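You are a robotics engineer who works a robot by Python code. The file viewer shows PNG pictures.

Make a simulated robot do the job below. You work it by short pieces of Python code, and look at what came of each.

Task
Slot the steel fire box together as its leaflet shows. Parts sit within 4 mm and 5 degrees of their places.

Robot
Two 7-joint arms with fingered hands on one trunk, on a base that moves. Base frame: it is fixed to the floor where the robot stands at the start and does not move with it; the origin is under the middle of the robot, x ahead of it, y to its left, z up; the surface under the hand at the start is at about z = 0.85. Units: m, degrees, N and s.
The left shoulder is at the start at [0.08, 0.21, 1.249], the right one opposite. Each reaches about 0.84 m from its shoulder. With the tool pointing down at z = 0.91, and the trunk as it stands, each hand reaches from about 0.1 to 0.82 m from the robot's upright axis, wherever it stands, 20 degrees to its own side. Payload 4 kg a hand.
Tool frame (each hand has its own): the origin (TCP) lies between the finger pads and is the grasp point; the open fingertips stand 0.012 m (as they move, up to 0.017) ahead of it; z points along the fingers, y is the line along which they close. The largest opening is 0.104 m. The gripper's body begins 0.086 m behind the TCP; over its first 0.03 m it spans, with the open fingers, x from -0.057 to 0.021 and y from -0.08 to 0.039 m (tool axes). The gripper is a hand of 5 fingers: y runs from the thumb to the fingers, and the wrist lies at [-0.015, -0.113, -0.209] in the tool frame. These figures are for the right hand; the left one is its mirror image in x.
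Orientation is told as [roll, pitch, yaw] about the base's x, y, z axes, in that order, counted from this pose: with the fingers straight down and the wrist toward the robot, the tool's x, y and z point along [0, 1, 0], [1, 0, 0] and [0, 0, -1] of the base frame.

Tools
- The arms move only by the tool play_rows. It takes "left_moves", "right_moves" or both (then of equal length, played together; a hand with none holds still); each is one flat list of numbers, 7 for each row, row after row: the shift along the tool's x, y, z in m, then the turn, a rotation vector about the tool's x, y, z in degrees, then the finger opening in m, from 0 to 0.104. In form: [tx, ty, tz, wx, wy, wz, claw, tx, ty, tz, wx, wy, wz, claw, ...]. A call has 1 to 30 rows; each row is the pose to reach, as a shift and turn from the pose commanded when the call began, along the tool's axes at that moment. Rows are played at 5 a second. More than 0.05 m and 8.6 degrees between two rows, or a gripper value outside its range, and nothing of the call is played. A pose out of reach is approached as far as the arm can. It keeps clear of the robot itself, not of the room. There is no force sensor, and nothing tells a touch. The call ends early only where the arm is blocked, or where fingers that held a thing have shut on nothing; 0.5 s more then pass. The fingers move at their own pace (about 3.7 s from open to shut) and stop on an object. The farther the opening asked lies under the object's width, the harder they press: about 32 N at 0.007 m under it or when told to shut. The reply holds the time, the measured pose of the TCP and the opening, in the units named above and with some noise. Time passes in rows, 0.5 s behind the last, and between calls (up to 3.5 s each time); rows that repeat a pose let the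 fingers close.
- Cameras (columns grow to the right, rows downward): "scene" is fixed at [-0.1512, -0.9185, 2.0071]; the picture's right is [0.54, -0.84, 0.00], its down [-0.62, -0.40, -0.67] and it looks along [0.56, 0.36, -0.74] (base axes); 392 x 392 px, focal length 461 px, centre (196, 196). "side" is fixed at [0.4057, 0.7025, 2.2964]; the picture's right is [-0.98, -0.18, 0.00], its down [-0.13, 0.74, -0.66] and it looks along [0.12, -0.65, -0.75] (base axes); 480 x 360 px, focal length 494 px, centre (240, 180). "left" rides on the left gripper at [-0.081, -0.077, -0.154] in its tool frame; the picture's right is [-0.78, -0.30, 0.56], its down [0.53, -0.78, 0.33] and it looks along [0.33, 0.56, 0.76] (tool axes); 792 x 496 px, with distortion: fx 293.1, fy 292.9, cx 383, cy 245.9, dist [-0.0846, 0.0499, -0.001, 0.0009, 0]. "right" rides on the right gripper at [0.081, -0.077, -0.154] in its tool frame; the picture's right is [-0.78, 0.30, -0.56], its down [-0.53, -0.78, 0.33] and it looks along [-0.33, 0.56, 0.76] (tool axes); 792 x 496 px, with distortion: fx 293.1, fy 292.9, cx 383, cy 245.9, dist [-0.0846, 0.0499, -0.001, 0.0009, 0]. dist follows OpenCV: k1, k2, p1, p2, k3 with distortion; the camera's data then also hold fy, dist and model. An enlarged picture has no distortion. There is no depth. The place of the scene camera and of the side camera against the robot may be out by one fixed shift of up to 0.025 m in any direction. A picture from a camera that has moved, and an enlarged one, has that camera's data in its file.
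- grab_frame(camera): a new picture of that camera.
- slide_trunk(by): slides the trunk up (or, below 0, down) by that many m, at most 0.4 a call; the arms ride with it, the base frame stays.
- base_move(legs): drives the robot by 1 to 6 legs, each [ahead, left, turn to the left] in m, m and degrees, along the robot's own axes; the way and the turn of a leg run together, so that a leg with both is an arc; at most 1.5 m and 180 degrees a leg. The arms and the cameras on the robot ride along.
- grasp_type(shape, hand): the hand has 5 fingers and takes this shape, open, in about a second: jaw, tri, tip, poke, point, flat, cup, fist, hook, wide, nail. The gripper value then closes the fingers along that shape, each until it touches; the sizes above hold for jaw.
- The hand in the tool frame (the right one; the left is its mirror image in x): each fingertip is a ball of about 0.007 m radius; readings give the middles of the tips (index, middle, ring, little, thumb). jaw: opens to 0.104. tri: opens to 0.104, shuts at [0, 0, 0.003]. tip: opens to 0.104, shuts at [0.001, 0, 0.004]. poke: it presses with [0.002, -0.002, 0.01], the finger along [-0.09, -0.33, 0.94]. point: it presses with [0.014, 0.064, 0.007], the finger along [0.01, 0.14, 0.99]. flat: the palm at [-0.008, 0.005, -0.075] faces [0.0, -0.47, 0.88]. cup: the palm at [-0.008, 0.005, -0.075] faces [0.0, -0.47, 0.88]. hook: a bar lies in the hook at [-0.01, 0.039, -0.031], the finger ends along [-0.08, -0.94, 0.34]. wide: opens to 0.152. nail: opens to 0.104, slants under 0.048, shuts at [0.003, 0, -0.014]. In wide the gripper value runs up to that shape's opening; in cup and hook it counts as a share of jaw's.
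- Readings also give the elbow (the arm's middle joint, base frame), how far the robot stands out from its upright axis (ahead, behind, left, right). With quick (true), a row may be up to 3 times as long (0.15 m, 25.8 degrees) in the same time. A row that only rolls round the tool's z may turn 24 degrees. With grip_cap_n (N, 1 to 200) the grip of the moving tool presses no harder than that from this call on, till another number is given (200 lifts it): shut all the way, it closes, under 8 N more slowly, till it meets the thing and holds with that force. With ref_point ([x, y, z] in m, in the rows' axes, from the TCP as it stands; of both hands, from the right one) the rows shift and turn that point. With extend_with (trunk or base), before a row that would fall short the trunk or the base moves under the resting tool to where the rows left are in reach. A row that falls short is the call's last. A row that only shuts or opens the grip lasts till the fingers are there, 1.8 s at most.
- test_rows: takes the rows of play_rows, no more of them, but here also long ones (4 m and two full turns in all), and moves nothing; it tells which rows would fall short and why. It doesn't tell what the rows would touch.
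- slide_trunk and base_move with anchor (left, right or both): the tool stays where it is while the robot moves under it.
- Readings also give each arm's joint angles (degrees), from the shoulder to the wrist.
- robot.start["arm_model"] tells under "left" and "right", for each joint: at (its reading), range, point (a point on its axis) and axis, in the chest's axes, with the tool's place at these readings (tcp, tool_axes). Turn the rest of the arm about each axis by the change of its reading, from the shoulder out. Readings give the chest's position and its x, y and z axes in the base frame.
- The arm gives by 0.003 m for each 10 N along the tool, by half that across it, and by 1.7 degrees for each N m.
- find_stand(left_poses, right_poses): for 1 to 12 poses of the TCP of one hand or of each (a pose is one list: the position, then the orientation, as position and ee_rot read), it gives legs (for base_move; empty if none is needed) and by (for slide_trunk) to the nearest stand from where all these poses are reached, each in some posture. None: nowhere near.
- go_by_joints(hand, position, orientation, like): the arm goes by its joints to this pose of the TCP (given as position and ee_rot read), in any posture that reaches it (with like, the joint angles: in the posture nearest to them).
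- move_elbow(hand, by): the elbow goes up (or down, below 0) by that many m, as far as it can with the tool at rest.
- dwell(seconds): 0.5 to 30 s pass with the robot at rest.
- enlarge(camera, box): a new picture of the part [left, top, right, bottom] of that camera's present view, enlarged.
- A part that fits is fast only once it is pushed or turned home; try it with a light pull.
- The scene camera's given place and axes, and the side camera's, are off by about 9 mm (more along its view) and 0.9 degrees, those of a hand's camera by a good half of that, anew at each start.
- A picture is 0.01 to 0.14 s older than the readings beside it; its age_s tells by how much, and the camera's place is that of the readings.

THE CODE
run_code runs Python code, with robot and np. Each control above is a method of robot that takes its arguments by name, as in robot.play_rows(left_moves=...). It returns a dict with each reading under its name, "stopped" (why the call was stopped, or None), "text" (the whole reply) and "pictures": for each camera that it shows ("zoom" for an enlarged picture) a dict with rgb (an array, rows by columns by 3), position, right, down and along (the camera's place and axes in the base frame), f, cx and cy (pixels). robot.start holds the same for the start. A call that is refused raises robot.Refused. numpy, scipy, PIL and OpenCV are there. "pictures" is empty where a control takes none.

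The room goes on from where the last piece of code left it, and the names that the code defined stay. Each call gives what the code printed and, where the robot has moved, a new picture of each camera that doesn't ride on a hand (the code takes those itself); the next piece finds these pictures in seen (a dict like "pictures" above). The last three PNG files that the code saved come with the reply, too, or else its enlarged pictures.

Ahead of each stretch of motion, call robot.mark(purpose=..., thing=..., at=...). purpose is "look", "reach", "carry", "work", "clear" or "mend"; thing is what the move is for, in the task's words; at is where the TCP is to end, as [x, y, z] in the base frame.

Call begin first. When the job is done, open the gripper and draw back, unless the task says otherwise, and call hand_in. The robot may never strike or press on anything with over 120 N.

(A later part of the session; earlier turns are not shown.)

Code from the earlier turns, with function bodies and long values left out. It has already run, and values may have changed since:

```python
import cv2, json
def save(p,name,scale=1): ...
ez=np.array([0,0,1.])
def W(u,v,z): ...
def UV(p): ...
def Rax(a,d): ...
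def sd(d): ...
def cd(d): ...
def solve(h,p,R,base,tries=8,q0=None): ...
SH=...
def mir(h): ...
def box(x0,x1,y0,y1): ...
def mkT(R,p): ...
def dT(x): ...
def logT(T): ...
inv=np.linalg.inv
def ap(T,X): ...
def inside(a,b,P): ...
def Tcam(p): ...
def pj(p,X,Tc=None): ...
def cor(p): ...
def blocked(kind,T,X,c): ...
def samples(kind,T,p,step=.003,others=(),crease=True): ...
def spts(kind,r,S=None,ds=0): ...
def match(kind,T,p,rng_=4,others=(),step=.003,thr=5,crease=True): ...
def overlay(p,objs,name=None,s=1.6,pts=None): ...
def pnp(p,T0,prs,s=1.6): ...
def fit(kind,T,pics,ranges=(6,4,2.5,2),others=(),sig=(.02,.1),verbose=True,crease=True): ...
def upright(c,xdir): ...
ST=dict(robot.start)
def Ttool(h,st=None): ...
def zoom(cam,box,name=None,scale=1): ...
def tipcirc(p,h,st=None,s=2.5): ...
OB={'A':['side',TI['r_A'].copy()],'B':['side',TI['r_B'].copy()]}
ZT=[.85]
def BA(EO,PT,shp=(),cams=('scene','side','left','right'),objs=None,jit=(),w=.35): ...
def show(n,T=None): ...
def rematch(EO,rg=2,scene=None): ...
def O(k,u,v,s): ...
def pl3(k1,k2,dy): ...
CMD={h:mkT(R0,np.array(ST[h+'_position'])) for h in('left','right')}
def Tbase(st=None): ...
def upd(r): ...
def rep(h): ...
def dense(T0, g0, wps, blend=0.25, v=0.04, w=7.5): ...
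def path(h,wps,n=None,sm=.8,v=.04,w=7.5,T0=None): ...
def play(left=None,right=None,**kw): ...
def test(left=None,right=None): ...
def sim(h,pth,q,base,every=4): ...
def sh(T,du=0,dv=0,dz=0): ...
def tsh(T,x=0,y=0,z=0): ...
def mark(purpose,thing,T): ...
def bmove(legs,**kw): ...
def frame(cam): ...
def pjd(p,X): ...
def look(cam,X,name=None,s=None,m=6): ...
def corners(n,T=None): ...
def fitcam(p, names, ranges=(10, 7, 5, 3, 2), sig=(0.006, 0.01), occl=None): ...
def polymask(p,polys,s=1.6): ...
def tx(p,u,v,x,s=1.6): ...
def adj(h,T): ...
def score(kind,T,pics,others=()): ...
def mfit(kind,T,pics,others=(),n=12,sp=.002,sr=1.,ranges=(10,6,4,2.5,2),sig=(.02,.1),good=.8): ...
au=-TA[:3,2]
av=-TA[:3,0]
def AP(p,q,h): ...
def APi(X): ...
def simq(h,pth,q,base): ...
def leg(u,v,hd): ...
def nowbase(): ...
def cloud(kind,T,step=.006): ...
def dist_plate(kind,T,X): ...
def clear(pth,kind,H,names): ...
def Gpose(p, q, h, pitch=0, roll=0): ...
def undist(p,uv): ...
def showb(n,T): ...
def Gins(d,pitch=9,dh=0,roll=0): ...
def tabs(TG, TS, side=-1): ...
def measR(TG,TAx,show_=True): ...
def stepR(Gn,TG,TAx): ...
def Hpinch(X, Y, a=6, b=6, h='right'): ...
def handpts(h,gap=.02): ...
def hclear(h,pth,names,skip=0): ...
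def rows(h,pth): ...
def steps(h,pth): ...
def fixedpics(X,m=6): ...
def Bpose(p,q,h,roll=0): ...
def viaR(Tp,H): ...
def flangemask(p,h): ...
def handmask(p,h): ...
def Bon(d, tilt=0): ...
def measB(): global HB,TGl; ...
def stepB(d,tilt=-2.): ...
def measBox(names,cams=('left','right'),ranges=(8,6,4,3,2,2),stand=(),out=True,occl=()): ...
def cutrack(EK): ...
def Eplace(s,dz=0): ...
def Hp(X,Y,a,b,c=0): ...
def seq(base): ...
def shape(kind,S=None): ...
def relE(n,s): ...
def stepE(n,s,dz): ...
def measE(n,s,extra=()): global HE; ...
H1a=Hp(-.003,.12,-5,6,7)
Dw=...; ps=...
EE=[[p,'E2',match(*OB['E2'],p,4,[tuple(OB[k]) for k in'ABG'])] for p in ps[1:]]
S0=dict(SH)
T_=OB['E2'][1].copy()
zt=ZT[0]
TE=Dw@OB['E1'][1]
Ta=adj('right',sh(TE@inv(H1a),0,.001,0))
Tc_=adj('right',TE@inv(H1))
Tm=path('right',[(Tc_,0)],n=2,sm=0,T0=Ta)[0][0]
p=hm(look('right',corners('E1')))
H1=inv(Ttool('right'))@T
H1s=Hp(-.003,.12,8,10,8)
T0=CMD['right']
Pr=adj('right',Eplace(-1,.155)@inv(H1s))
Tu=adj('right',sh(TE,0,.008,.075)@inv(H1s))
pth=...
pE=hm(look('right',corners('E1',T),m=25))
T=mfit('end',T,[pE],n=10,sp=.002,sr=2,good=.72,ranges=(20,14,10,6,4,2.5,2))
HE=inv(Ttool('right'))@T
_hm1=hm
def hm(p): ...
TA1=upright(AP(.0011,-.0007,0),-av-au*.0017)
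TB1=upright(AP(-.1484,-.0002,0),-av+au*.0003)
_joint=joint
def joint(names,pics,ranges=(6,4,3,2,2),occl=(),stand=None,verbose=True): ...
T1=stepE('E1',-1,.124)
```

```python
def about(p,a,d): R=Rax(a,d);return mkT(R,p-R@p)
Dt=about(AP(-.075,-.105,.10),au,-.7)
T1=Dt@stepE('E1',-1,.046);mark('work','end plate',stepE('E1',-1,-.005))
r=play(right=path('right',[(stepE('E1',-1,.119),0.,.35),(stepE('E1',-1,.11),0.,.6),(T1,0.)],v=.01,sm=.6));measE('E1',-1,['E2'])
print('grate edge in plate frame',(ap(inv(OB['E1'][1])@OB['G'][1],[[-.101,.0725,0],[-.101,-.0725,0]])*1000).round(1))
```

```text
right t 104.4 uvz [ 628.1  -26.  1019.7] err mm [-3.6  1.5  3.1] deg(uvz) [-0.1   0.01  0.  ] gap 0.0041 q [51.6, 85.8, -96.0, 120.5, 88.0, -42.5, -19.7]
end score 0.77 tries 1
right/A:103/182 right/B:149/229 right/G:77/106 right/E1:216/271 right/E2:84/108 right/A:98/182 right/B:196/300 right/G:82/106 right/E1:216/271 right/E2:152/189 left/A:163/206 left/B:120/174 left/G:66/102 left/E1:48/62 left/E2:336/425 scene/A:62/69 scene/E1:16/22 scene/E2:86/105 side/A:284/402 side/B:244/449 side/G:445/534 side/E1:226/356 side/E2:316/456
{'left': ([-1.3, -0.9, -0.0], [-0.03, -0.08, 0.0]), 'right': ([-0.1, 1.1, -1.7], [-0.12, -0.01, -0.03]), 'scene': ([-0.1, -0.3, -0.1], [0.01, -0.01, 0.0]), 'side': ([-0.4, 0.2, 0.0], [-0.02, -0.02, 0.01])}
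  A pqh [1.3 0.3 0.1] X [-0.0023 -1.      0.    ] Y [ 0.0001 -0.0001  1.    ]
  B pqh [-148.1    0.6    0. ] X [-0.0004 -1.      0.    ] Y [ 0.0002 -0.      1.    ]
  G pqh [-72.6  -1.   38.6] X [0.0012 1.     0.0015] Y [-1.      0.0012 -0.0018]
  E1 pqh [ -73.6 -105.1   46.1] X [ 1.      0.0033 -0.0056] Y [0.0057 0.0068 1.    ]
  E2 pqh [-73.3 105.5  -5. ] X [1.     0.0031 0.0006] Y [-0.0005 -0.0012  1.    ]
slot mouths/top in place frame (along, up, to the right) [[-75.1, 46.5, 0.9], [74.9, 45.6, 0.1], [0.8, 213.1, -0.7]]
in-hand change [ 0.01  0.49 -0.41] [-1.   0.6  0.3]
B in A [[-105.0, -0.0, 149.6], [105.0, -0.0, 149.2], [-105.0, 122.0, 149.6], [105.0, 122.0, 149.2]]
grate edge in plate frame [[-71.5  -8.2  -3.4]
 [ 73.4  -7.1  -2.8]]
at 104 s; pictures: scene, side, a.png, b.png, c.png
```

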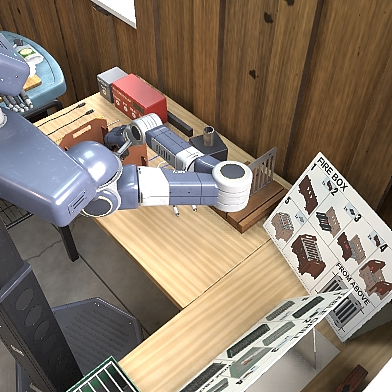

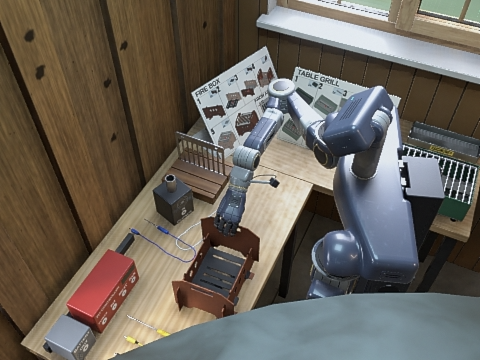

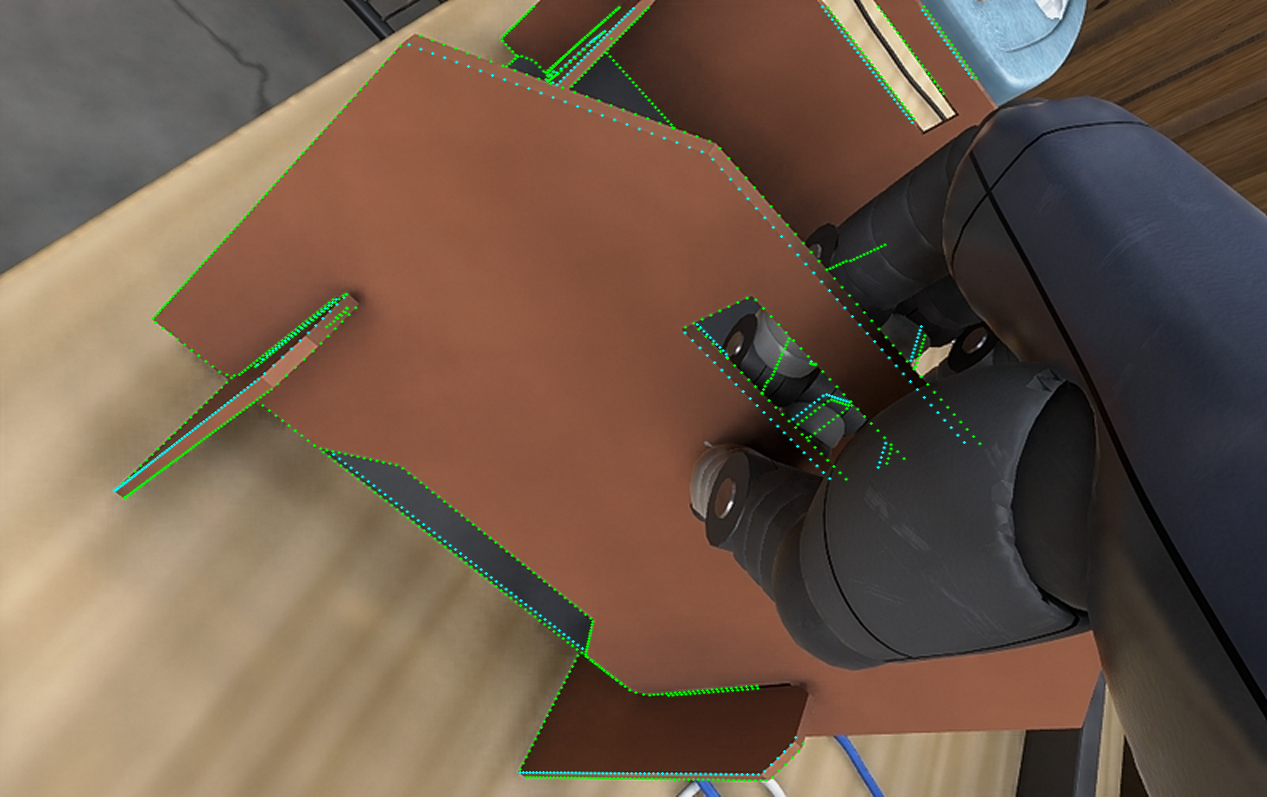

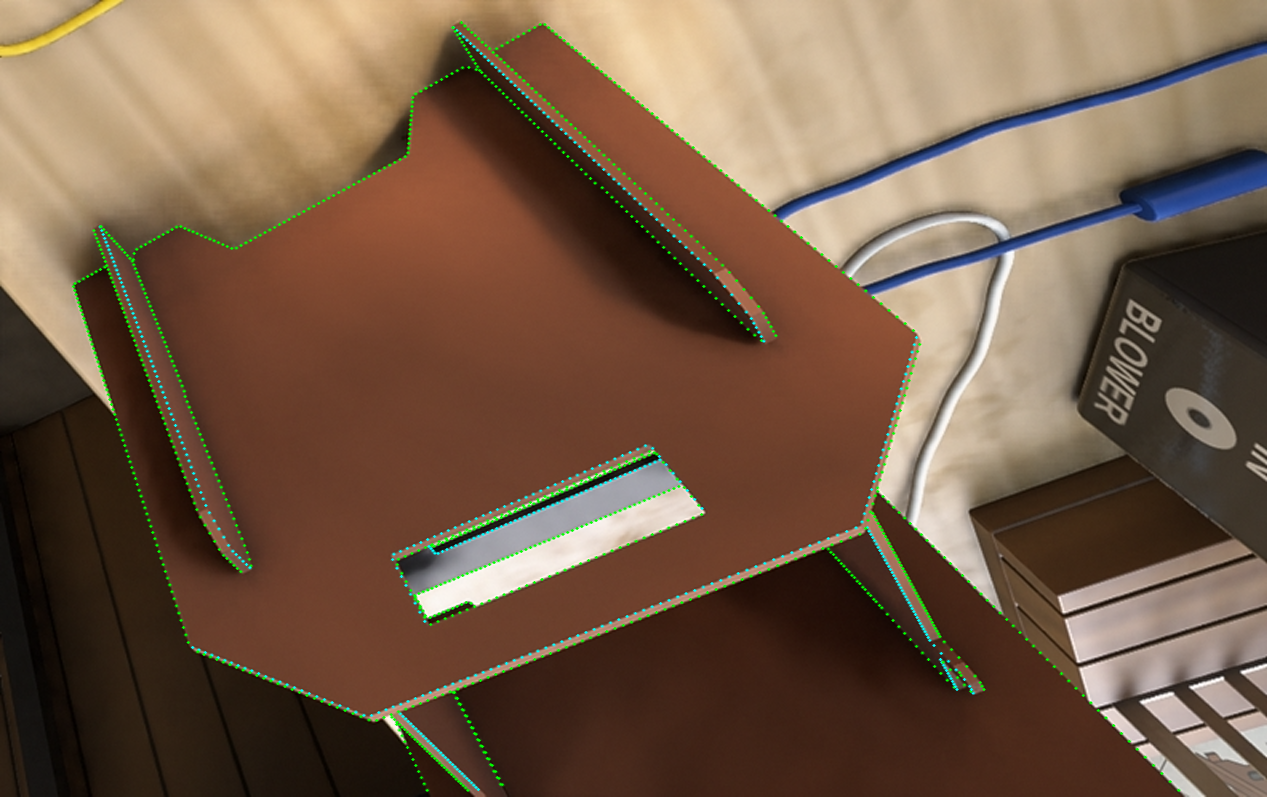

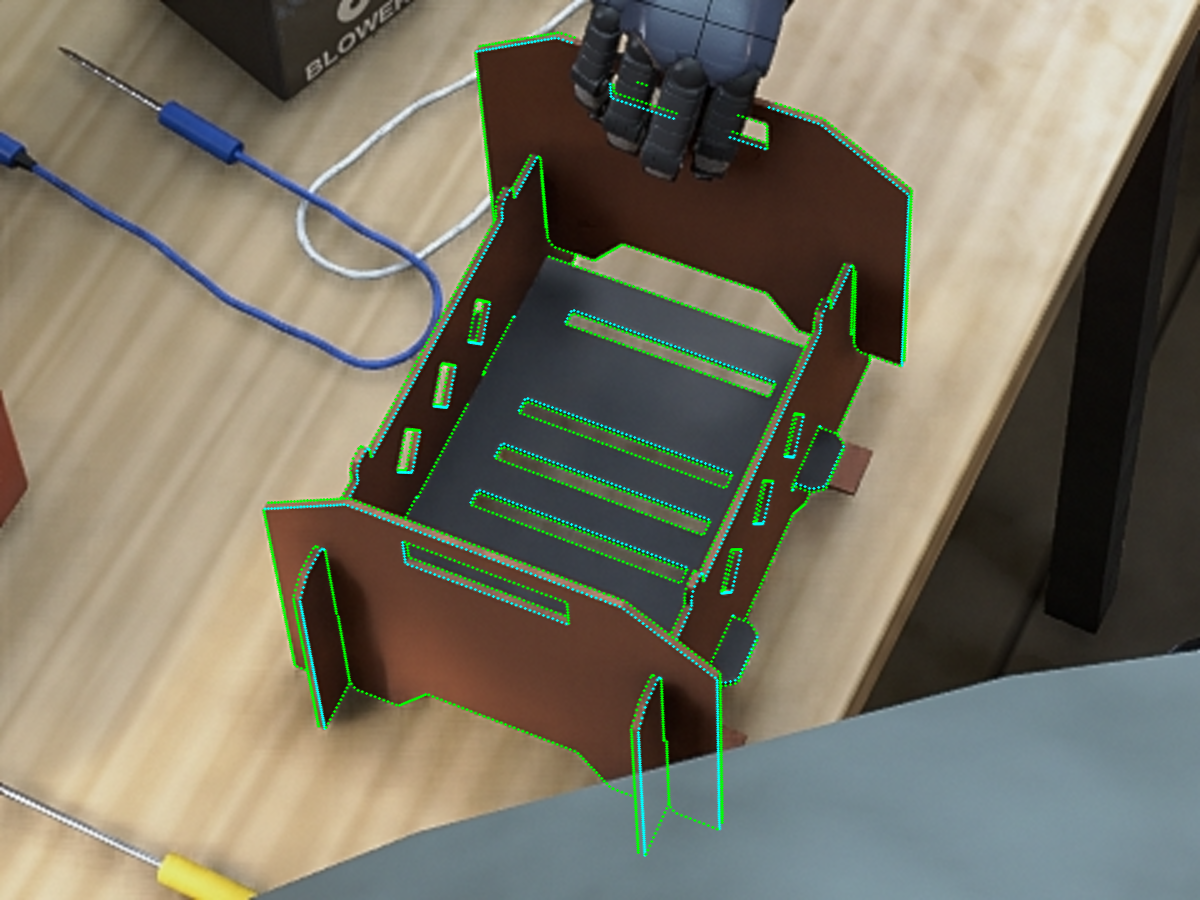

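```python
T1=stepE('E1',-1,-.0055);mark('work','end plate',T1)
r=play(right=path('right',[(sh(CMD['right'],dz=-.014),0.),(T1,0.)],v=.009));measE('E1',-1,['E2'])
```

```text
right t 106.4 uvz [628.4 -26.6 968.7] err mm [-2.8  1.3  3.7] deg(uvz) [-0.03  0.01  0.16] gap 0.0042 q [52.3, 79.2, -105.3, 118.3, 78.6, -37.2, -21.2]
end score 0.86 tries 1
right/A:79/105 right/B:156/208 right/G:130/203 right/E1:221/258 right/E2:44/54 right/A:80/106 right/B:258/361 right/G:136/215 right/E1:216/258 right/E2:147/212 left/A:158/206 left/B:117/171 left/G:57/107 left/E1:38/68 left/E2:327/425 scene/A:69/75 scene/E2:83/104 side/A:285/400 side/B:231/445 side/G:385/552 side/E1:179/282 side/E2:323/456
{'left': ([-0.9, -0.6, -0.0], [-0.04, -0.05, -0.02]), 'right': ([-0.9, 0.7, -0.5], [-0.12, -0.01, 0.01]), 'scene': ([0.1, -0.3, -0.0], [0.01, 0.01, 0.0]), 'side': ([-0.4, -0.0, 0.1], [-0.0, -0.02, 0.0])}
  A pqh [ 1.7 -0.4  0.1] X [-0.0017 -1.      0.    ] Y [ 0.0001 -0.0001  1.    ]
  B pqh [-147.8   -0.2    0. ] X [ 0.0004 -1.      0.0001] Y [ 0.0003 -0.      1.    ]
  G pqh [-72.3  -1.8  38.6] X [0.0018 1.     0.0001] Y [-1.      0.0018 -0.0014]
  E1 pqh [ -73.  -105.8   -4.9] X [ 1.     -0.0023  0.0001] Y [0.     0.0002 1.    ]
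  E2 pqh [-73.1 104.9  -4.9] X [1.     0.0032 0.0005] Y [-0.0004 -0.0012  1.    ]
slot mouths/top in place frame (along, up, to the right) [[-74.8, -5.0, 0.5], [75.2, -5.0, 0.6], [0.1, 162.0, 0.5]]
in-hand change [-0.08 -0.17  0.  ] [ 0.4 -0.9 -0.1]
B in A [[-105.0, -0.0, 149.7], [105.0, -0.0, 149.3], [-105.0, 122.0, 149.7], [105.0, 122.0, 149.3]]
at 106 s; pictures: scene, side, a.png, b.png, c.png
```

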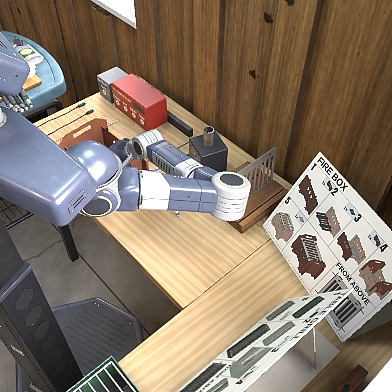

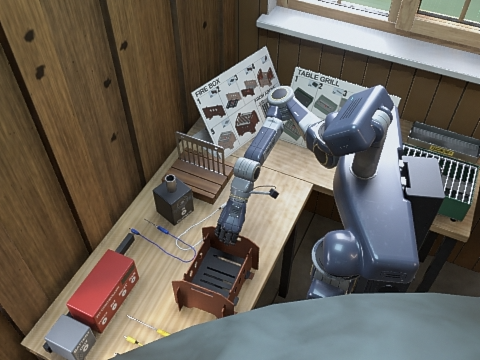

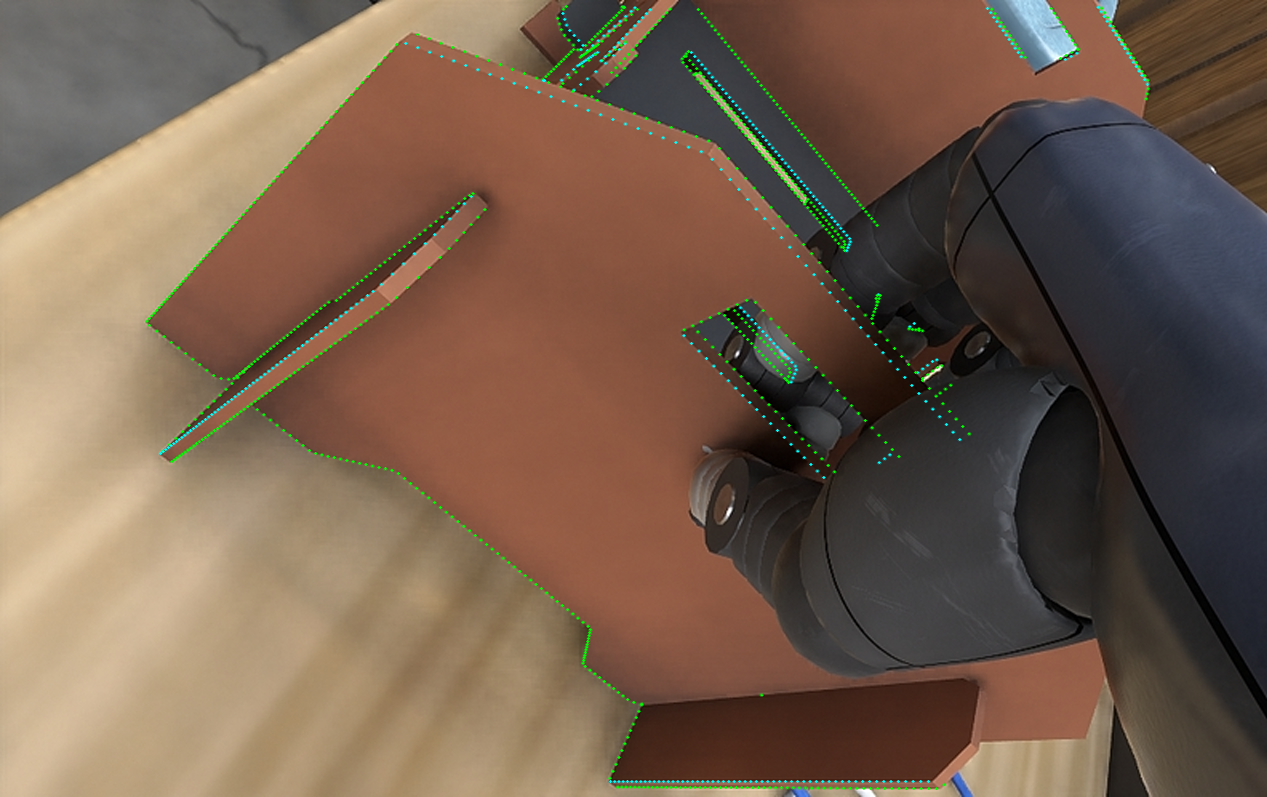

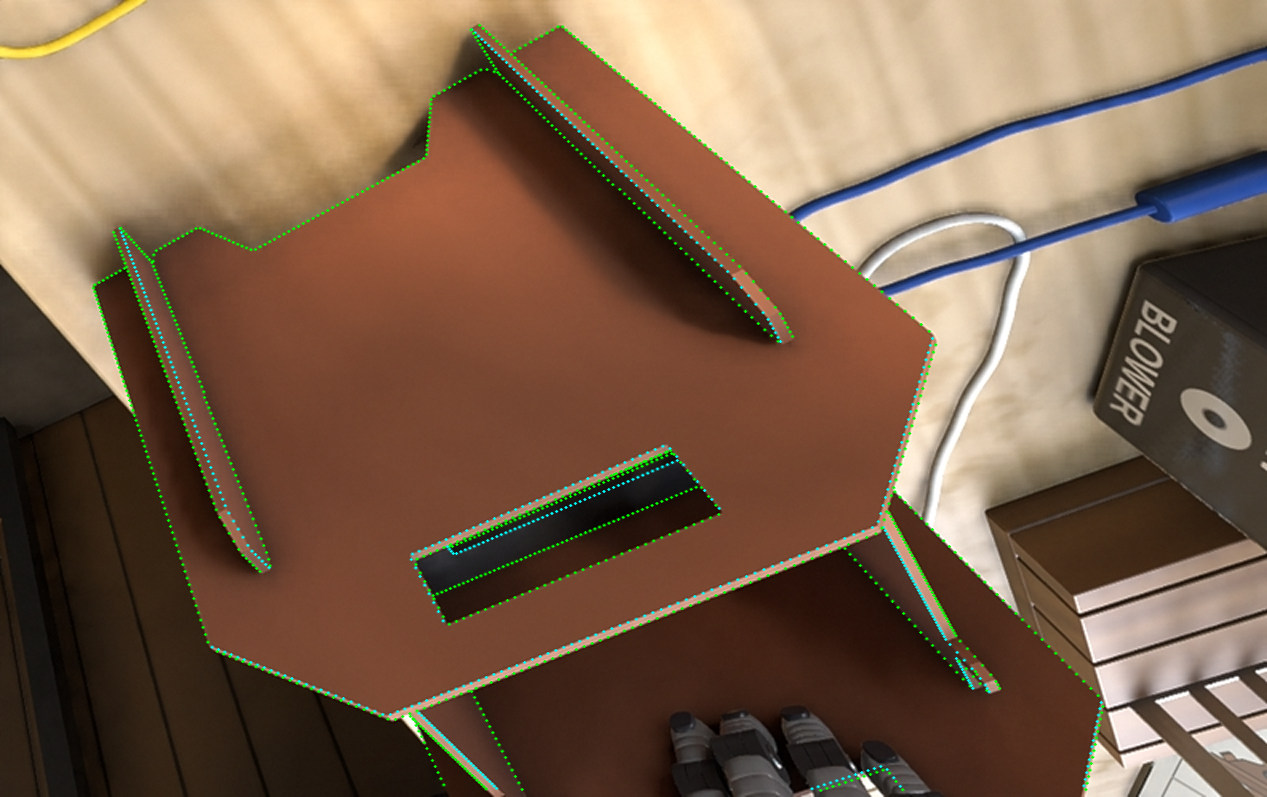

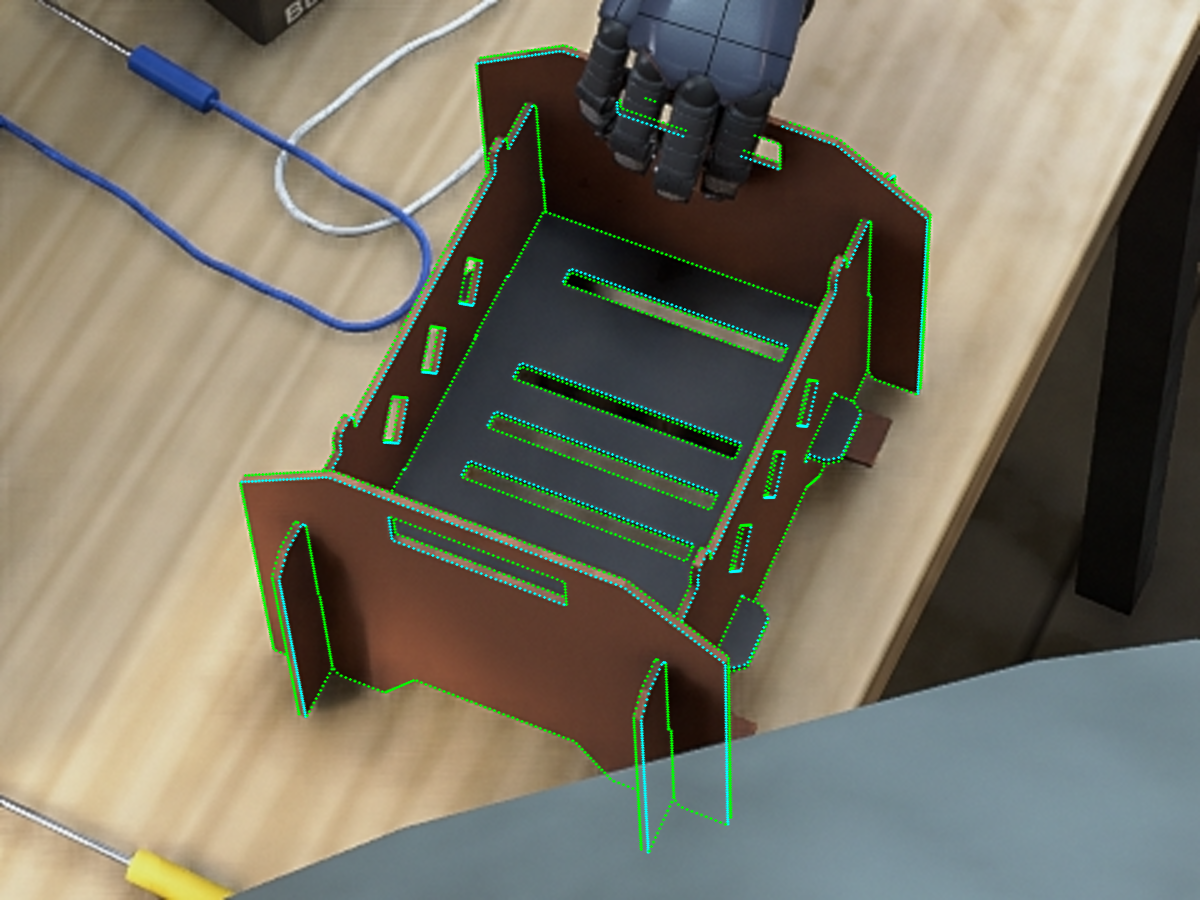

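```python
def boxframe():
    a=OB['A'][1];b=OB['B'][1];v_=-(a[:3,0]+b[:3,0]);v_[2]=0;v_/=np.linalg.norm(v_);return a[:3,3]*[1,1,0]+ez*ZT[0],np.cross(v_,ez),v_
def Rpose(phi,dy=0,lift=0,h=.133):
    # grill whose underside lies on the far pegs' top far corner, dy above its far hole line
    o,u_,v_=boxframe();Y=-u_*cd(phi)+ez*sd(phi);R=np.array([-v_,Y,np.cross(-v_,Y)]).T
    return mkT(R,o+u_*.0015+ez*(h+lift)-R@[0,-.075+dy,.0015])
def HR(a,b=10): return Hp(-.003,.074,a,b,0)
TgR=OB['R'][1]@inv(HR(9));b0=nowbase()
q0=simq('right',path('right',[(sh(CMD['right'],dz=.1),0),(sh(TgR,dz=.07),0)]),ST['right_joint angles'],b0)
for base in[(.03,.03,0,0),(.05,0.0,3,0),(.03,.12,-5,0),(.08,-.05,3,0)]:
    D=mkT(Rax(ez,base[2]),W(base[0],base[1],base[3]))@inv(mkT(Rax(ez,b0[2]),W(b0[0],b0[1],0)));T0=D@sh(TgR,dz=.07);print(base,UV(T0[:3,3]))
    Ta=Rpose(75,.005,.05)@inv(HR(17));q=simq('right',path('right',[(Ta,0)],T0=T0),q0,base)
    for ph,a in((75,17),(50,10),(25,3),(5,-4)):
        Tb=Rpose(ph,.005)@inv(HR(a));q=simq('right',path('right',[(Tb,0)],T0=Ta),q,base);Ta=Tb
```

```text
[  52.   87.  -66.   33.  114. -107.  -92.] minmg 8 emax 0 elb [ 0.64 -0.46  1.23] wr [ 0.94 -0.46  1.29]
(0.03, 0.03, 0, 0) [ 0.6495 -0.2244  1.0955]
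    [ 30.  78. -70.  99.  19. -79.  59.] minmg 9 emax 0 elb [ 0.44 -0.25  1.18] wr [0.47 0.03 1.29]
    [ 32.  70. -74.  99.  11. -75.  61.] minmg 36 emax 0 elb [ 0.42 -0.25  1.15] wr [0.47 0.03 1.24]
    [ 37.  50. -88. 111. -29. -75.  67.] minmg 36 emax 0 elb [ 0.37 -0.26  1.06] wr [0.38 0.03 1.15]
    [  53.   29. -107.  103.  -77.  -64.   84.] minmg 36 emax 0 elb [ 0.27 -0.26  0.99] wr [0.34 0.03 1.02]
    [  52.   25. -113.   85. -101.  -74.  105.] minmg 33 emax 0 elb [ 0.25 -0.25  0.98] wr [0.34 0.04 0.92]
(0.05, 0.0, 3, 0) [ 0.6819 -0.2216  1.0955]
    [ 29.  79. -71. 102.  17. -85.  63.] minmg 9 emax 0 elb [ 0.47 -0.25  1.19] wr [0.47 0.03 1.29]
    [ 31.  72. -76. 102.  10. -81.  66.] minmg 31 emax 0 elb [ 0.46 -0.26  1.15] wr [0.47 0.03 1.24]
    [ 34.  52. -90. 112. -30. -83.  70.] minmg 30 emax 0 elb [ 0.41 -0.26  1.07] wr [0.38 0.03 1.15]
    [  48.   28. -108.  103.  -77.  -72.   82.] minmg 33 emax 0 elb [ 0.31 -0.26  0.99] wr [0.34 0.03 1.02]
    [  50.   22. -113.   85. -101.  -78.  101.] minmg 33 emax 0 elb [ 0.28 -0.25  0.98] wr [0.34 0.04 0.92]
(0.03, 0.12, -5, 0) [ 0.6249 -0.1874  1.0955]
    [ 40.  75. -68. 103.  24. -72.  51.] minmg 9 emax 0 elb [ 0.38 -0.23  1.17] wr [0.47 0.03 1.29]
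    [ 41.  68. -73. 104.  16. -67.  52.] minmg 43 emax 0 elb [ 0.37 -0.23  1.13] wr [0.47 0.03 1.24]
    [ 53.  43. -88. 117. -26. -59.  58.] minmg 30 emax 0 elb [ 0.28 -0.23  1.03] wr [0.38 0.03 1.15]
    [  73.   34. -120.  109.  -79.  -54.   92.] minmg 27 emax 0 elb [ 0.21 -0.24  1.01] wr [0.34 0.03 1.02]
    [  65.   35. -128.   90.  -99.  -74.  113.] minmg 19 emax 0 elb [ 0.23 -0.23  1.01] wr [0.34 0.04 0.92]
(0.08, -0.05, 3, 0) [ 0.7119 -0.2716  1.0955]
    [ 20.  82. -74.  99.  16. -91.  69.] minmg 9 emax 0 elb [ 0.51 -0.25  1.2 ] wr [0.47 0.03 1.29]
    [ 21.  75. -79. 100.   9. -88.  72.] minmg 24 emax 0 elb [ 0.51 -0.26  1.17] wr [0.47 0.03 1.24]
    [ 20.  56. -89. 108. -30. -93.  73.] minmg 20 emax 0 elb [ 0.47 -0.25  1.08] wr [0.38 0.03 1.15]
    [ 27.  25. -95.  98. -78. -78.  78.] minmg 24 emax 0 elb [ 0.34 -0.26  0.98] wr [0.34 0.03 1.02]
    [  29.   15.  -94.   80. -105.  -79.   97.] minmg 35 emax 0 elb [ 0.29 -0.26  0.96] wr [0.34 0.04 0.92]
at 106 s; pictures: none, as the robot has not moved
```

```python
TgR=Dw@OB['R'][1]@inv(HR(8));T0=CMD['right'];Tp=adj('right',sh(TgR,0,.001,.05))
pth=path('right',[(sh(T0,0,0,.07),.02,.6),(sh(T0,.07,-.09,.12),.02),(sh(Tp,-.04,.03,.025),.02),(Tp,.02)]);pth=[(T0,.02)]+[(T,.02) for T,g in pth]
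hclear('right',pth,['E1','A','B','R'],1);r=test(right=pth)
if 'every row' in r['text']:
    mark('clear','end plate',pth[6][0]);r=play(right=pth[:1])
    mark('reach','top grill',TgR);r=play(right=pth[1:])
    p=hm(look('right',corners('R')));TR=mfit('grill',OB['R'][1],[p],n=6,sp=.001,sr=.4,good=.75);show('R',TR);show('R')
    _=overlay(p,[('grill',TR)],'a.png');_=look('side',np.vstack([corners(n) for n in['A','B','E1','E2']]),'b.png')
```

```text
hand clear right {'E1': (np.float64(2.5), 4, 0), 'A': (np.float64(32.5), 1, 3), 'B': (np.float64(48.2), 1, 9), 'R': (np.float64(21.6), 17, 4), 'table': np.float64(98.9)}
test 18 rows: every row is in reach
right fingertips at the last pose, as now bent (base frame): [[0.777, -0.544, 1.073], [0.793, -0.546, 1.074], [0.809, -0.55, 1.075], [0.825, -0.55, 1.088], [0.782, -0.556, 1.073]]
right t 107.8 uvz [629.2 -28.  967.2] err mm [-2.  -0.1  2.2] deg(uvz) [-0.34  0.04 -0.23] gap 0.0199 q [52.5, 79.1, -105.4, 118.3, 78.1, -37.2, -20.6]
right t 112.3 uvz [ 899.1 -327.6 1076.6] err mm [-3.2  0.4  5.1] deg(uvz) [-0.04  0.08  0.06] gap 0.0207 q [54.5, 88.9, -78.7, 36.4, 123.8, -101.1, -93.3]
grill score 0.69 tries 6
  R uvz [ 903.  -328.2  952. ] X [ 1.     -0.0066 -0.0006] Y [0.0007 0.0264 0.9997]
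  R uvz [ 902.8 -329.9  951.6] X [ 1.     -0.0063 -0.0007] Y [0.0009 0.0295 0.9996]
at 112 s; pictures: scene, side, a.png, b.png
```

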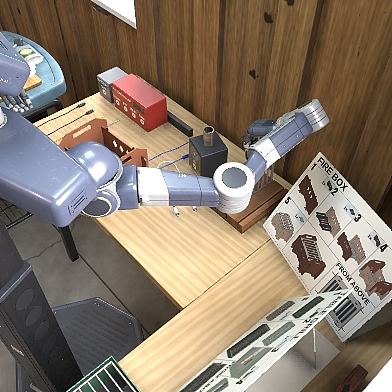

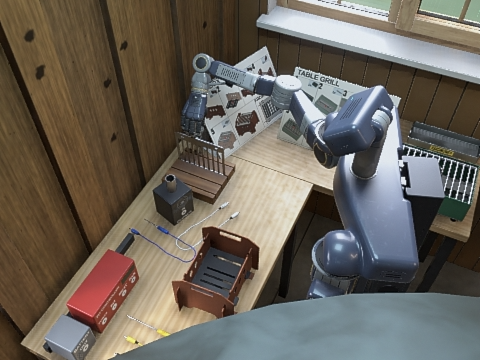

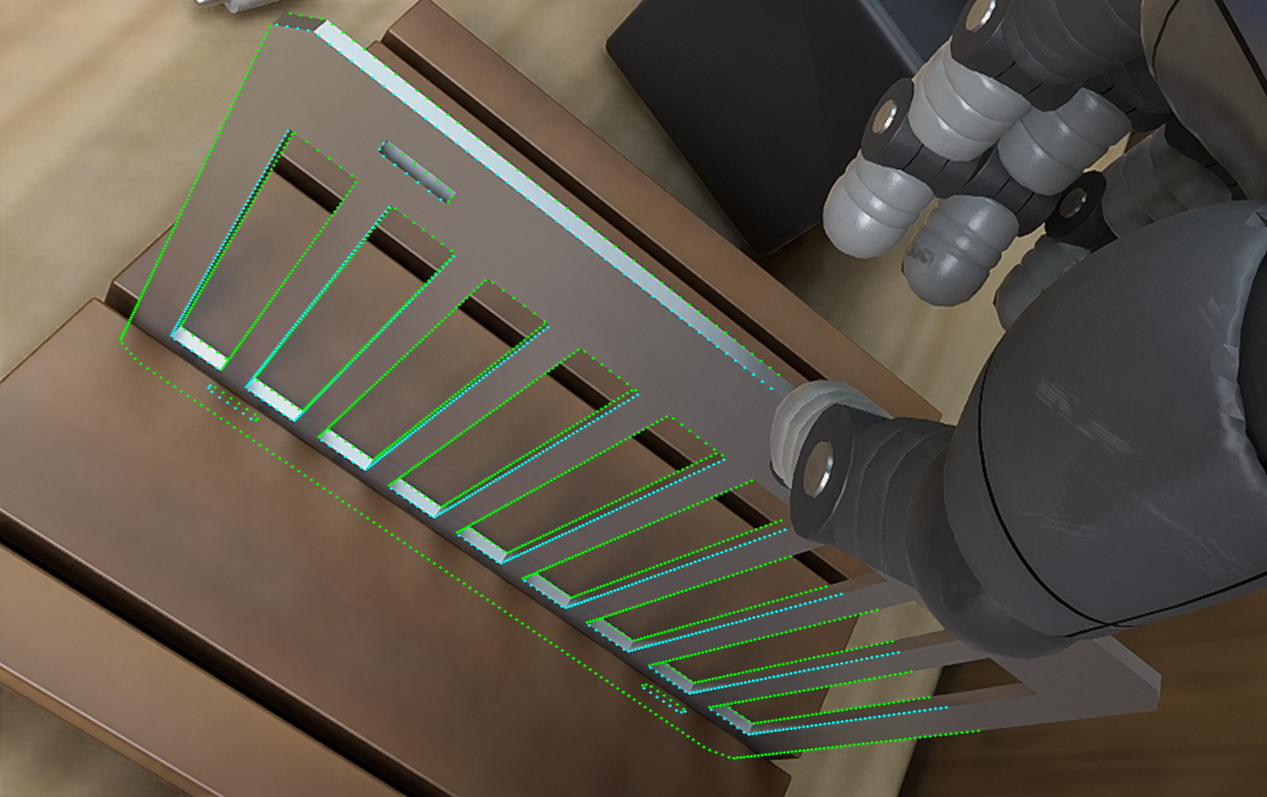

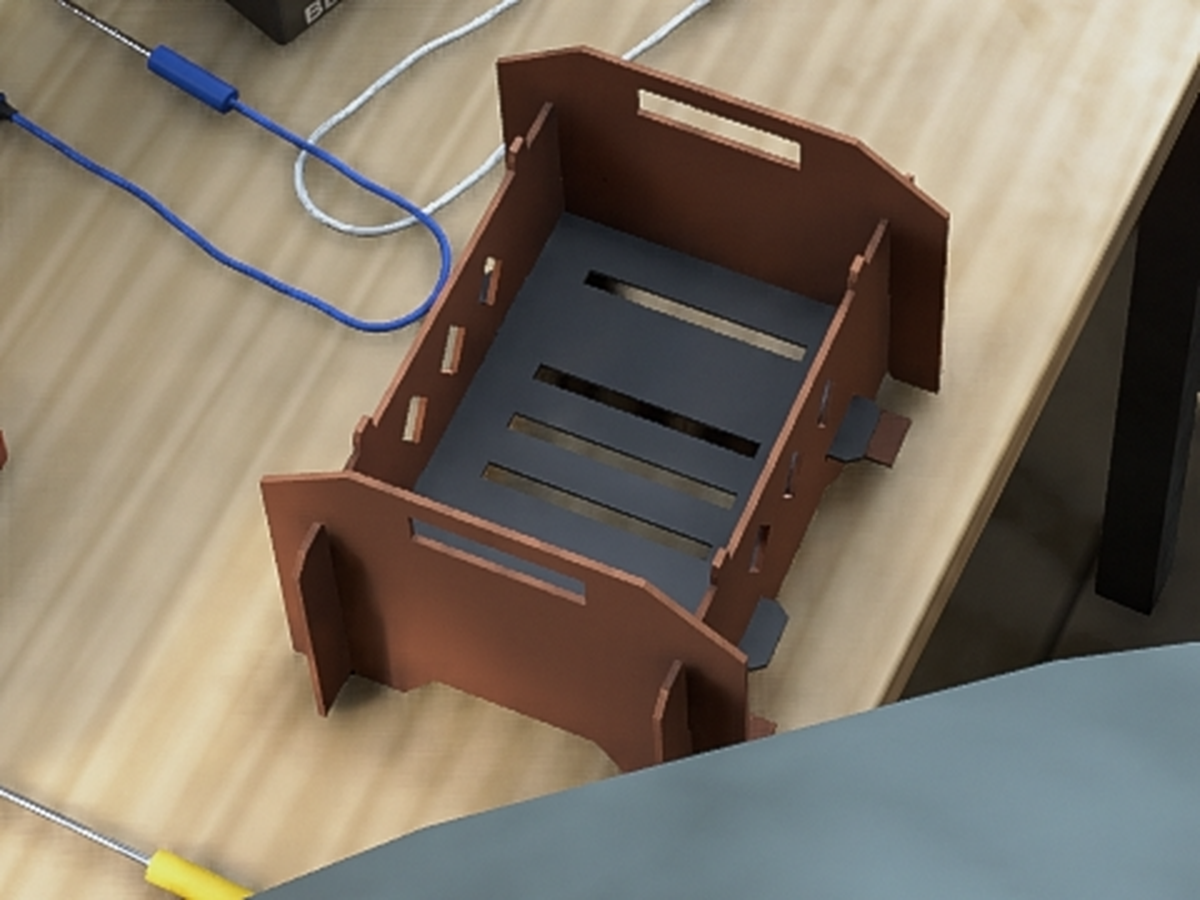

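```python
def HR(a,b=10): return Hp(-.003,.0715,a,b,0)
Tc_=adj('right',TR@inv(HR(7,10)));mark('reach','top grill',Tc_)
r=play(right=path('right',[(Tc_,.014)],v=.018)+[(Tc_,0.)]);print(ST['right_fingertips'])
p=hm(look('right',corners('R')));T=mfit('grill',TR,[p],n=4,sp=.001,sr=.4,good=.65);H=inv(Ttool('right'))@T;print('tips on the plate',(ap(inv(H),np.array(ST['right_fingertips']))*1000).round(1).tolist())
if ST['right_finger_gap']>.002 and not r.get('stopped'):
    mark('carry','top grill',Rpose(75,.005)@inv(H));T0=CMD['right']
    r=play(right=path('right',[(sh(T0,0,0,.04),0.,.4),(sh(T0,-.03,0,.075),0.,.6)]));print(ST['right_fingertips'])
    T=Ttool('right')@H;p=hm(look('right',corners('R',T),m=20));T=mfit('grill',T,[p],n=10,sp=.001,sr=1.5,good=.72,ranges=(16,10,6,4,2.5,2));HRr=inv(Ttool('right'))@T;print(HRr);show('R',T);OB['R'][1]=T
    print('tips on the plate',(ap(inv(HRr),np.array(ST['right_fingertips']))*1000).round(1).tolist())
_=overlay(p,[('grill',T)],'a.png')
```

```text
right t 115.6 uvz [ 900.1 -326.9 1020.5] err mm [-3.3  0.8  2.2] deg(uvz) [-0.12 -0.13  0.15] gap 0.0 q [54.3, 83.9, -81.1, 36.6, 121.2, -96.7, -96.9]
[[0.0057, 0.0067, 0.0043], [-0.0092, 0.0054, 0.0036], [-0.0262, 0.002, 0.0003], [-0.0428, 0.0038, -0.0121], [0.0008, -0.0051, 0.0017]]
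grill score 0.69 tries 1
tips on the plate [[-8.8, 65.6, -3.1], [6.1, 66.2, -4.3], [23.5, 69.1, -3.5], [39.7, 81.7, -6.6], [-1.9, 66.6, 7.9]]
at 116 s; pictures: scene, side, a.png
```

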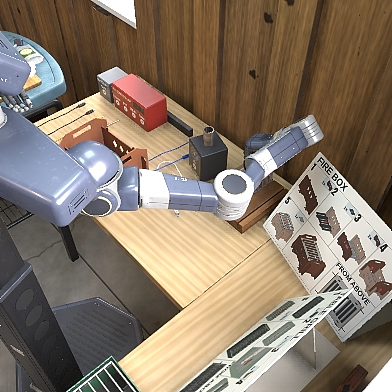

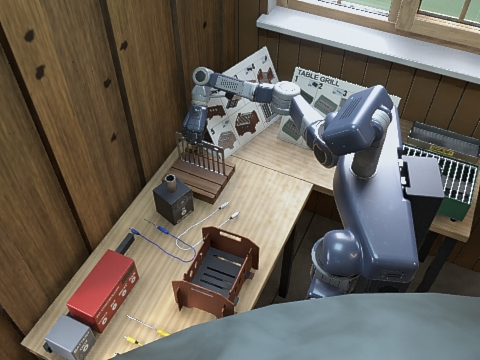

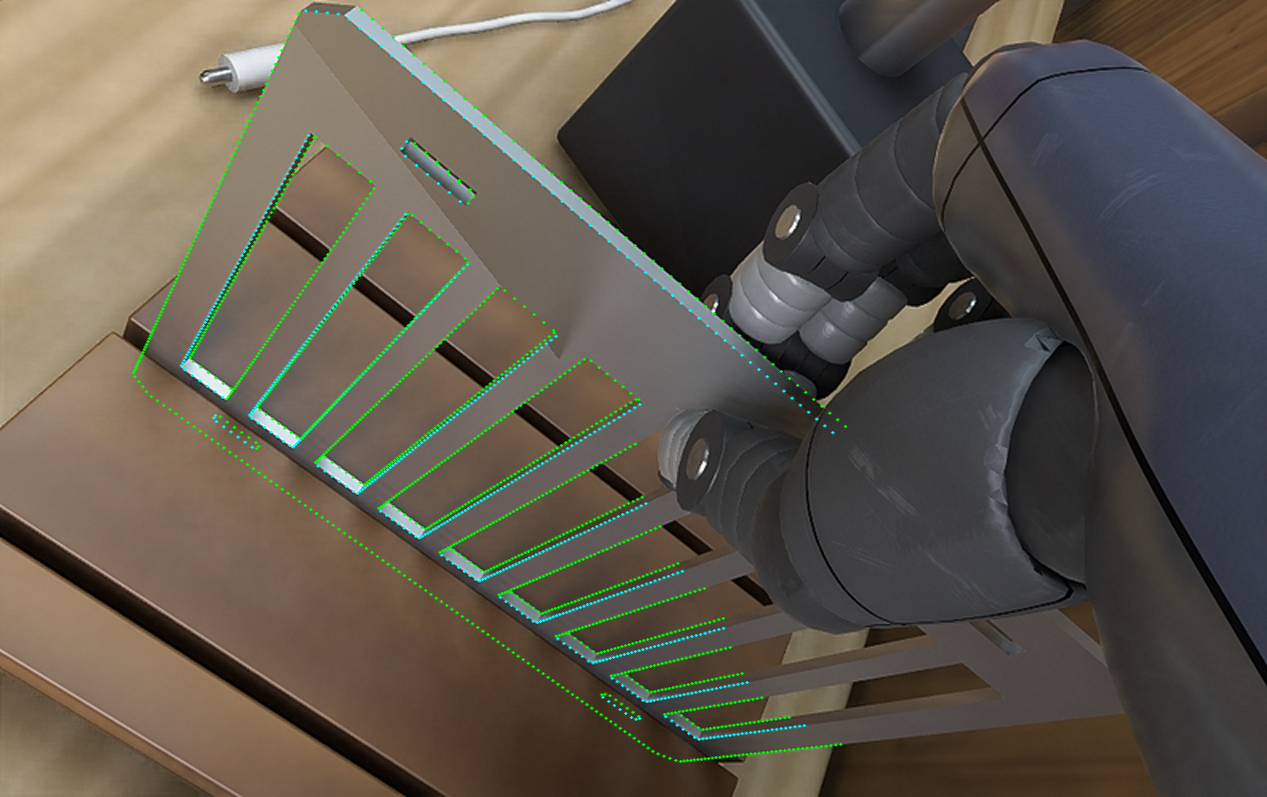

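```python
mark('carry','top grill',Rpose(75,.005)@inv(H));T0=CMD['right']
r=play(right=path('right',[(sh(T0,0,0,.04),0.,.4),(sh(T0,-.02,0,.07),0.,.6)]));print(ST['right_fingertips'])
T=Ttool('right')@H;p=hm(look('right',corners('R',T),m=20));T=mfit('grill',T,[p],n=10,sp=.001,sr=1.5,good=.72,ranges=(16,10,6,4,2.5,2));HRr=inv(Ttool('right'))@T;print(HRr);show('R',T);OB['R'][1]=T
print('tips on the plate',(ap(inv(HRr),np.array(ST['right_fingertips']))*1000).round(1).tolist())
_=overlay(p,[('grill',T)],'a.png')
```

```text
right t 117.5 uvz [ 881.8 -326.2 1094.6] err mm [-1.7  1.5  6.3] deg(uvz) [-0.12 -0.13  0.05] gap 0.0 q [59.3, 90.4, -78.7, 45.6, 125.3, -99.8, -88.4]
[[0.0057, 0.0067, 0.0043], [-0.011, 0.005, 0.0029], [-0.0283, 0.0009, 0.0006], [-0.0428, 0.0038, -0.0121], [0.0008, -0.0051, 0.0017]]
grill score 0.73 tries 1
[[-0.977   0.0155  0.2128 -0.0002]
 [-0.2095  0.1184 -0.9706 -0.007 ]
 [-0.0402 -0.9928 -0.1124  0.072 ]
 [ 0.      0.      0.      1.    ]]
  R uvz [ 881.9 -326.4 1022.2] X [ 0.9988 -0.0463  0.0186] Y [-0.0176  0.0218  0.9996]
tips on the plate [[-5.9, 69.0, -4.5], [10.8, 69.9, -6.2], [28.7, 71.4, -5.6], [42.8, 84.2, -10.1], [1.5, 70.1, 6.2]]
at 117 s; pictures: scene, side, a.png
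```

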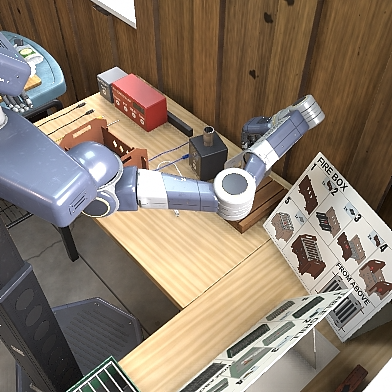

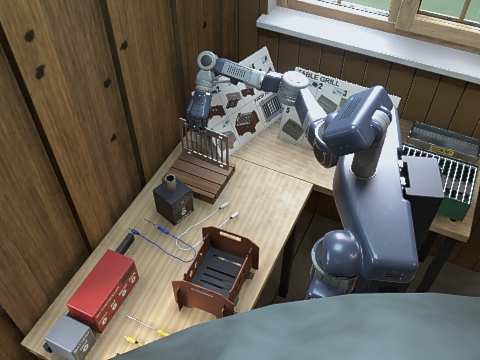

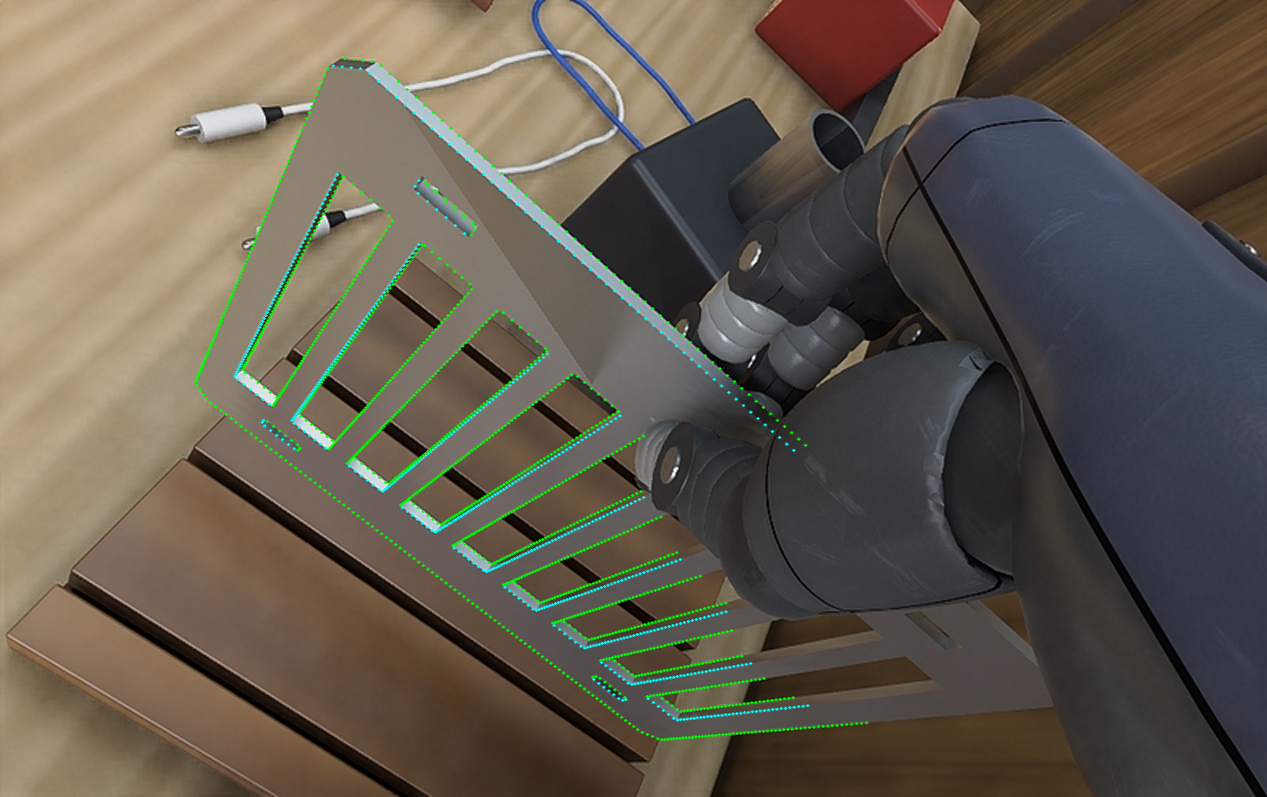

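```python
print({k:v for k,v in ST.items() if k not in('pictures','text')})
a=frame('scene');b=frame('side');c=frame('right')
save(a,'a.png',2);save(b,'b.png',2);save(c,'c.png',1.3)
print(HRr)
```

```text
{'stopped': None, 't': 117.5, 'left_position': [0.6499, 0.261, 0.9996], 'left_ee_rot': [-8.0, 58.0, 70.6], 'left_finger_gap': 0.017, 'left_shape': 'jaw', 'left_fingertips': [[-0.0059, 0.0147, 0.0048], [0.0108, 0.0149, 0.0026], [0.0285, 0.0159, 0.0007], [0.0431, 0.0182, -0.012], [0.0, -0.0164, 0.003]], 'left_joint angles': [71.5, 74.2, -73.0, 62.7, 89.2, -102.9, 64.6], 'left_elbow': [0.3508, 0.3188, 1.1621], 'right_position': [0.7654, -0.546, 1.0946], 'right_ee_rot': [0.1, -5.4, 84.4], 'right_finger_gap': 0.0, 'right_shape': 'jaw', 'right_fingertips': [[0.0057, 0.0067, 0.0043], [-0.011, 0.005, 0.0029], [-0.0283, 0.0009, 0.0006], [-0.0428, 0.0038, -0.0121], [0.0008, -0.0051, 0.0017]], 'right_joint angles': [59.3, 90.4, -78.7, 45.6, 125.3, -99.8, -88.4], 'right_elbow': [0.4657, -0.6442, 1.2422], 'trunk travel left (down, up)': [-0.625, 0.215], 'robot x, y, heading': [0.2241, -0.1787, 3.2], 'stands out': [0.582, 0.27, 0.584, 0.586], 'chest position': [0.2288, -0.1762, 1.2485], 'chest axes': [[0.9985, 0.0551, -0.0032], [-0.0551, 0.9985, 0.0004], [0.0032, -0.0002, 1.0]], 'arm_model': {'left': {'at': [-29.58, 62.02, 6.92, 87.13, -22.23, -112.14, 9.13], 'range': [[-107.0, 107.0], [-66.0, 124.0], [-147.0, 147.0], [2.0, 147.0], [-164.0, 164.0], [-115.0, 115.0], [-172.0, 172.0]], 'point': [[0.0767, 0.212, 0.07], [0.0769, 0.2119, 0.0], [0.1461, 0.1726, -0.042], [0.2984, 0.0834, -0.1576], [0.3315, 0.078, -0.0654], [0.4336, 0.0483, 0.1087], [0.4759, 0.0482, 0.0529]], 'axis': [[-0.0025, 0.0015, 1.0], [-0.4936, -0.8697, 0.0001], [-0.7692, 0.4366, 0.4666], [-0.4411, -0.8911, 0.1067], [-0.5003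, 0.1455, -0.8535], [-0.1265, -0.9875, -0.0942], [-0.6048, 0.0015, 0.7964]], 'slides': [False, False, False, False, False, False, False], 'tcp': [0.5479, 0.0329, -0.1001], 'tool_axes': [[0.0002, 1.0, -0.0018], [1.0, -0.0001, 0.0038], [0.0038, -0.0018, -1.0]]}, 'right': {'at': [68.52, 57.7, -24.75, 106.02, 55.29, -115.4, -4.42], 'range': [[-107.0, 107.0], [-66.0, 124.0], [-147.0, 147.0], [2.0, 147.0], [-164.0, 164.0], [-115.0, 115.0], [-172.0, 172.0]], 'point': [[0.0767, -0.208, 0.0706], [0.0769, -0.2081, 0.0006], [0.1049, -0.279, -0.0473], [0.1588, -0.4384, -0.1745], [0.1937, -0.4281, -0.0834], [0.287, -0.4421, 0.0974], [0.3294, -0.4422, 0.0417]], 'axis': [[0.0025, -0.0015, -1.0], [-0.9306, -0.3661, -0.0018], [0.3108, -0.7874, -0.5324], [-0.7641, -0.5401, 0.3528], [0.4576, -0.0684, 0.8865], [-0.0613, -0.9971, -0.0453], [0.605, -0.001, -0.7962]], 'slides': [False, False, False, False, False, False, False], 'tcp': [0.4013, -0.4274, -0.1113], 'tool_axes': [[-0.0001, 1.0, -0.0014], [1.0, 0.0001, 0.004], [0.004, -0.0014, -1.0]]}}, "right joints allow a turn about the tool's z of": [70.0, -20.0], "left joints allow a turn about the tool's z of": [180.0, -70.0]}
[[-0.977   0.0155  0.2128 -0.0002]
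 [-0.2095  0.1184 -0.9706 -0.007 ]
 [-0.0402 -0.9928 -0.1124  0.072 ]
 [ 0.      0.      0.      1.    ]]
at 117 s; pictures: a.png, b.png, c.png
```

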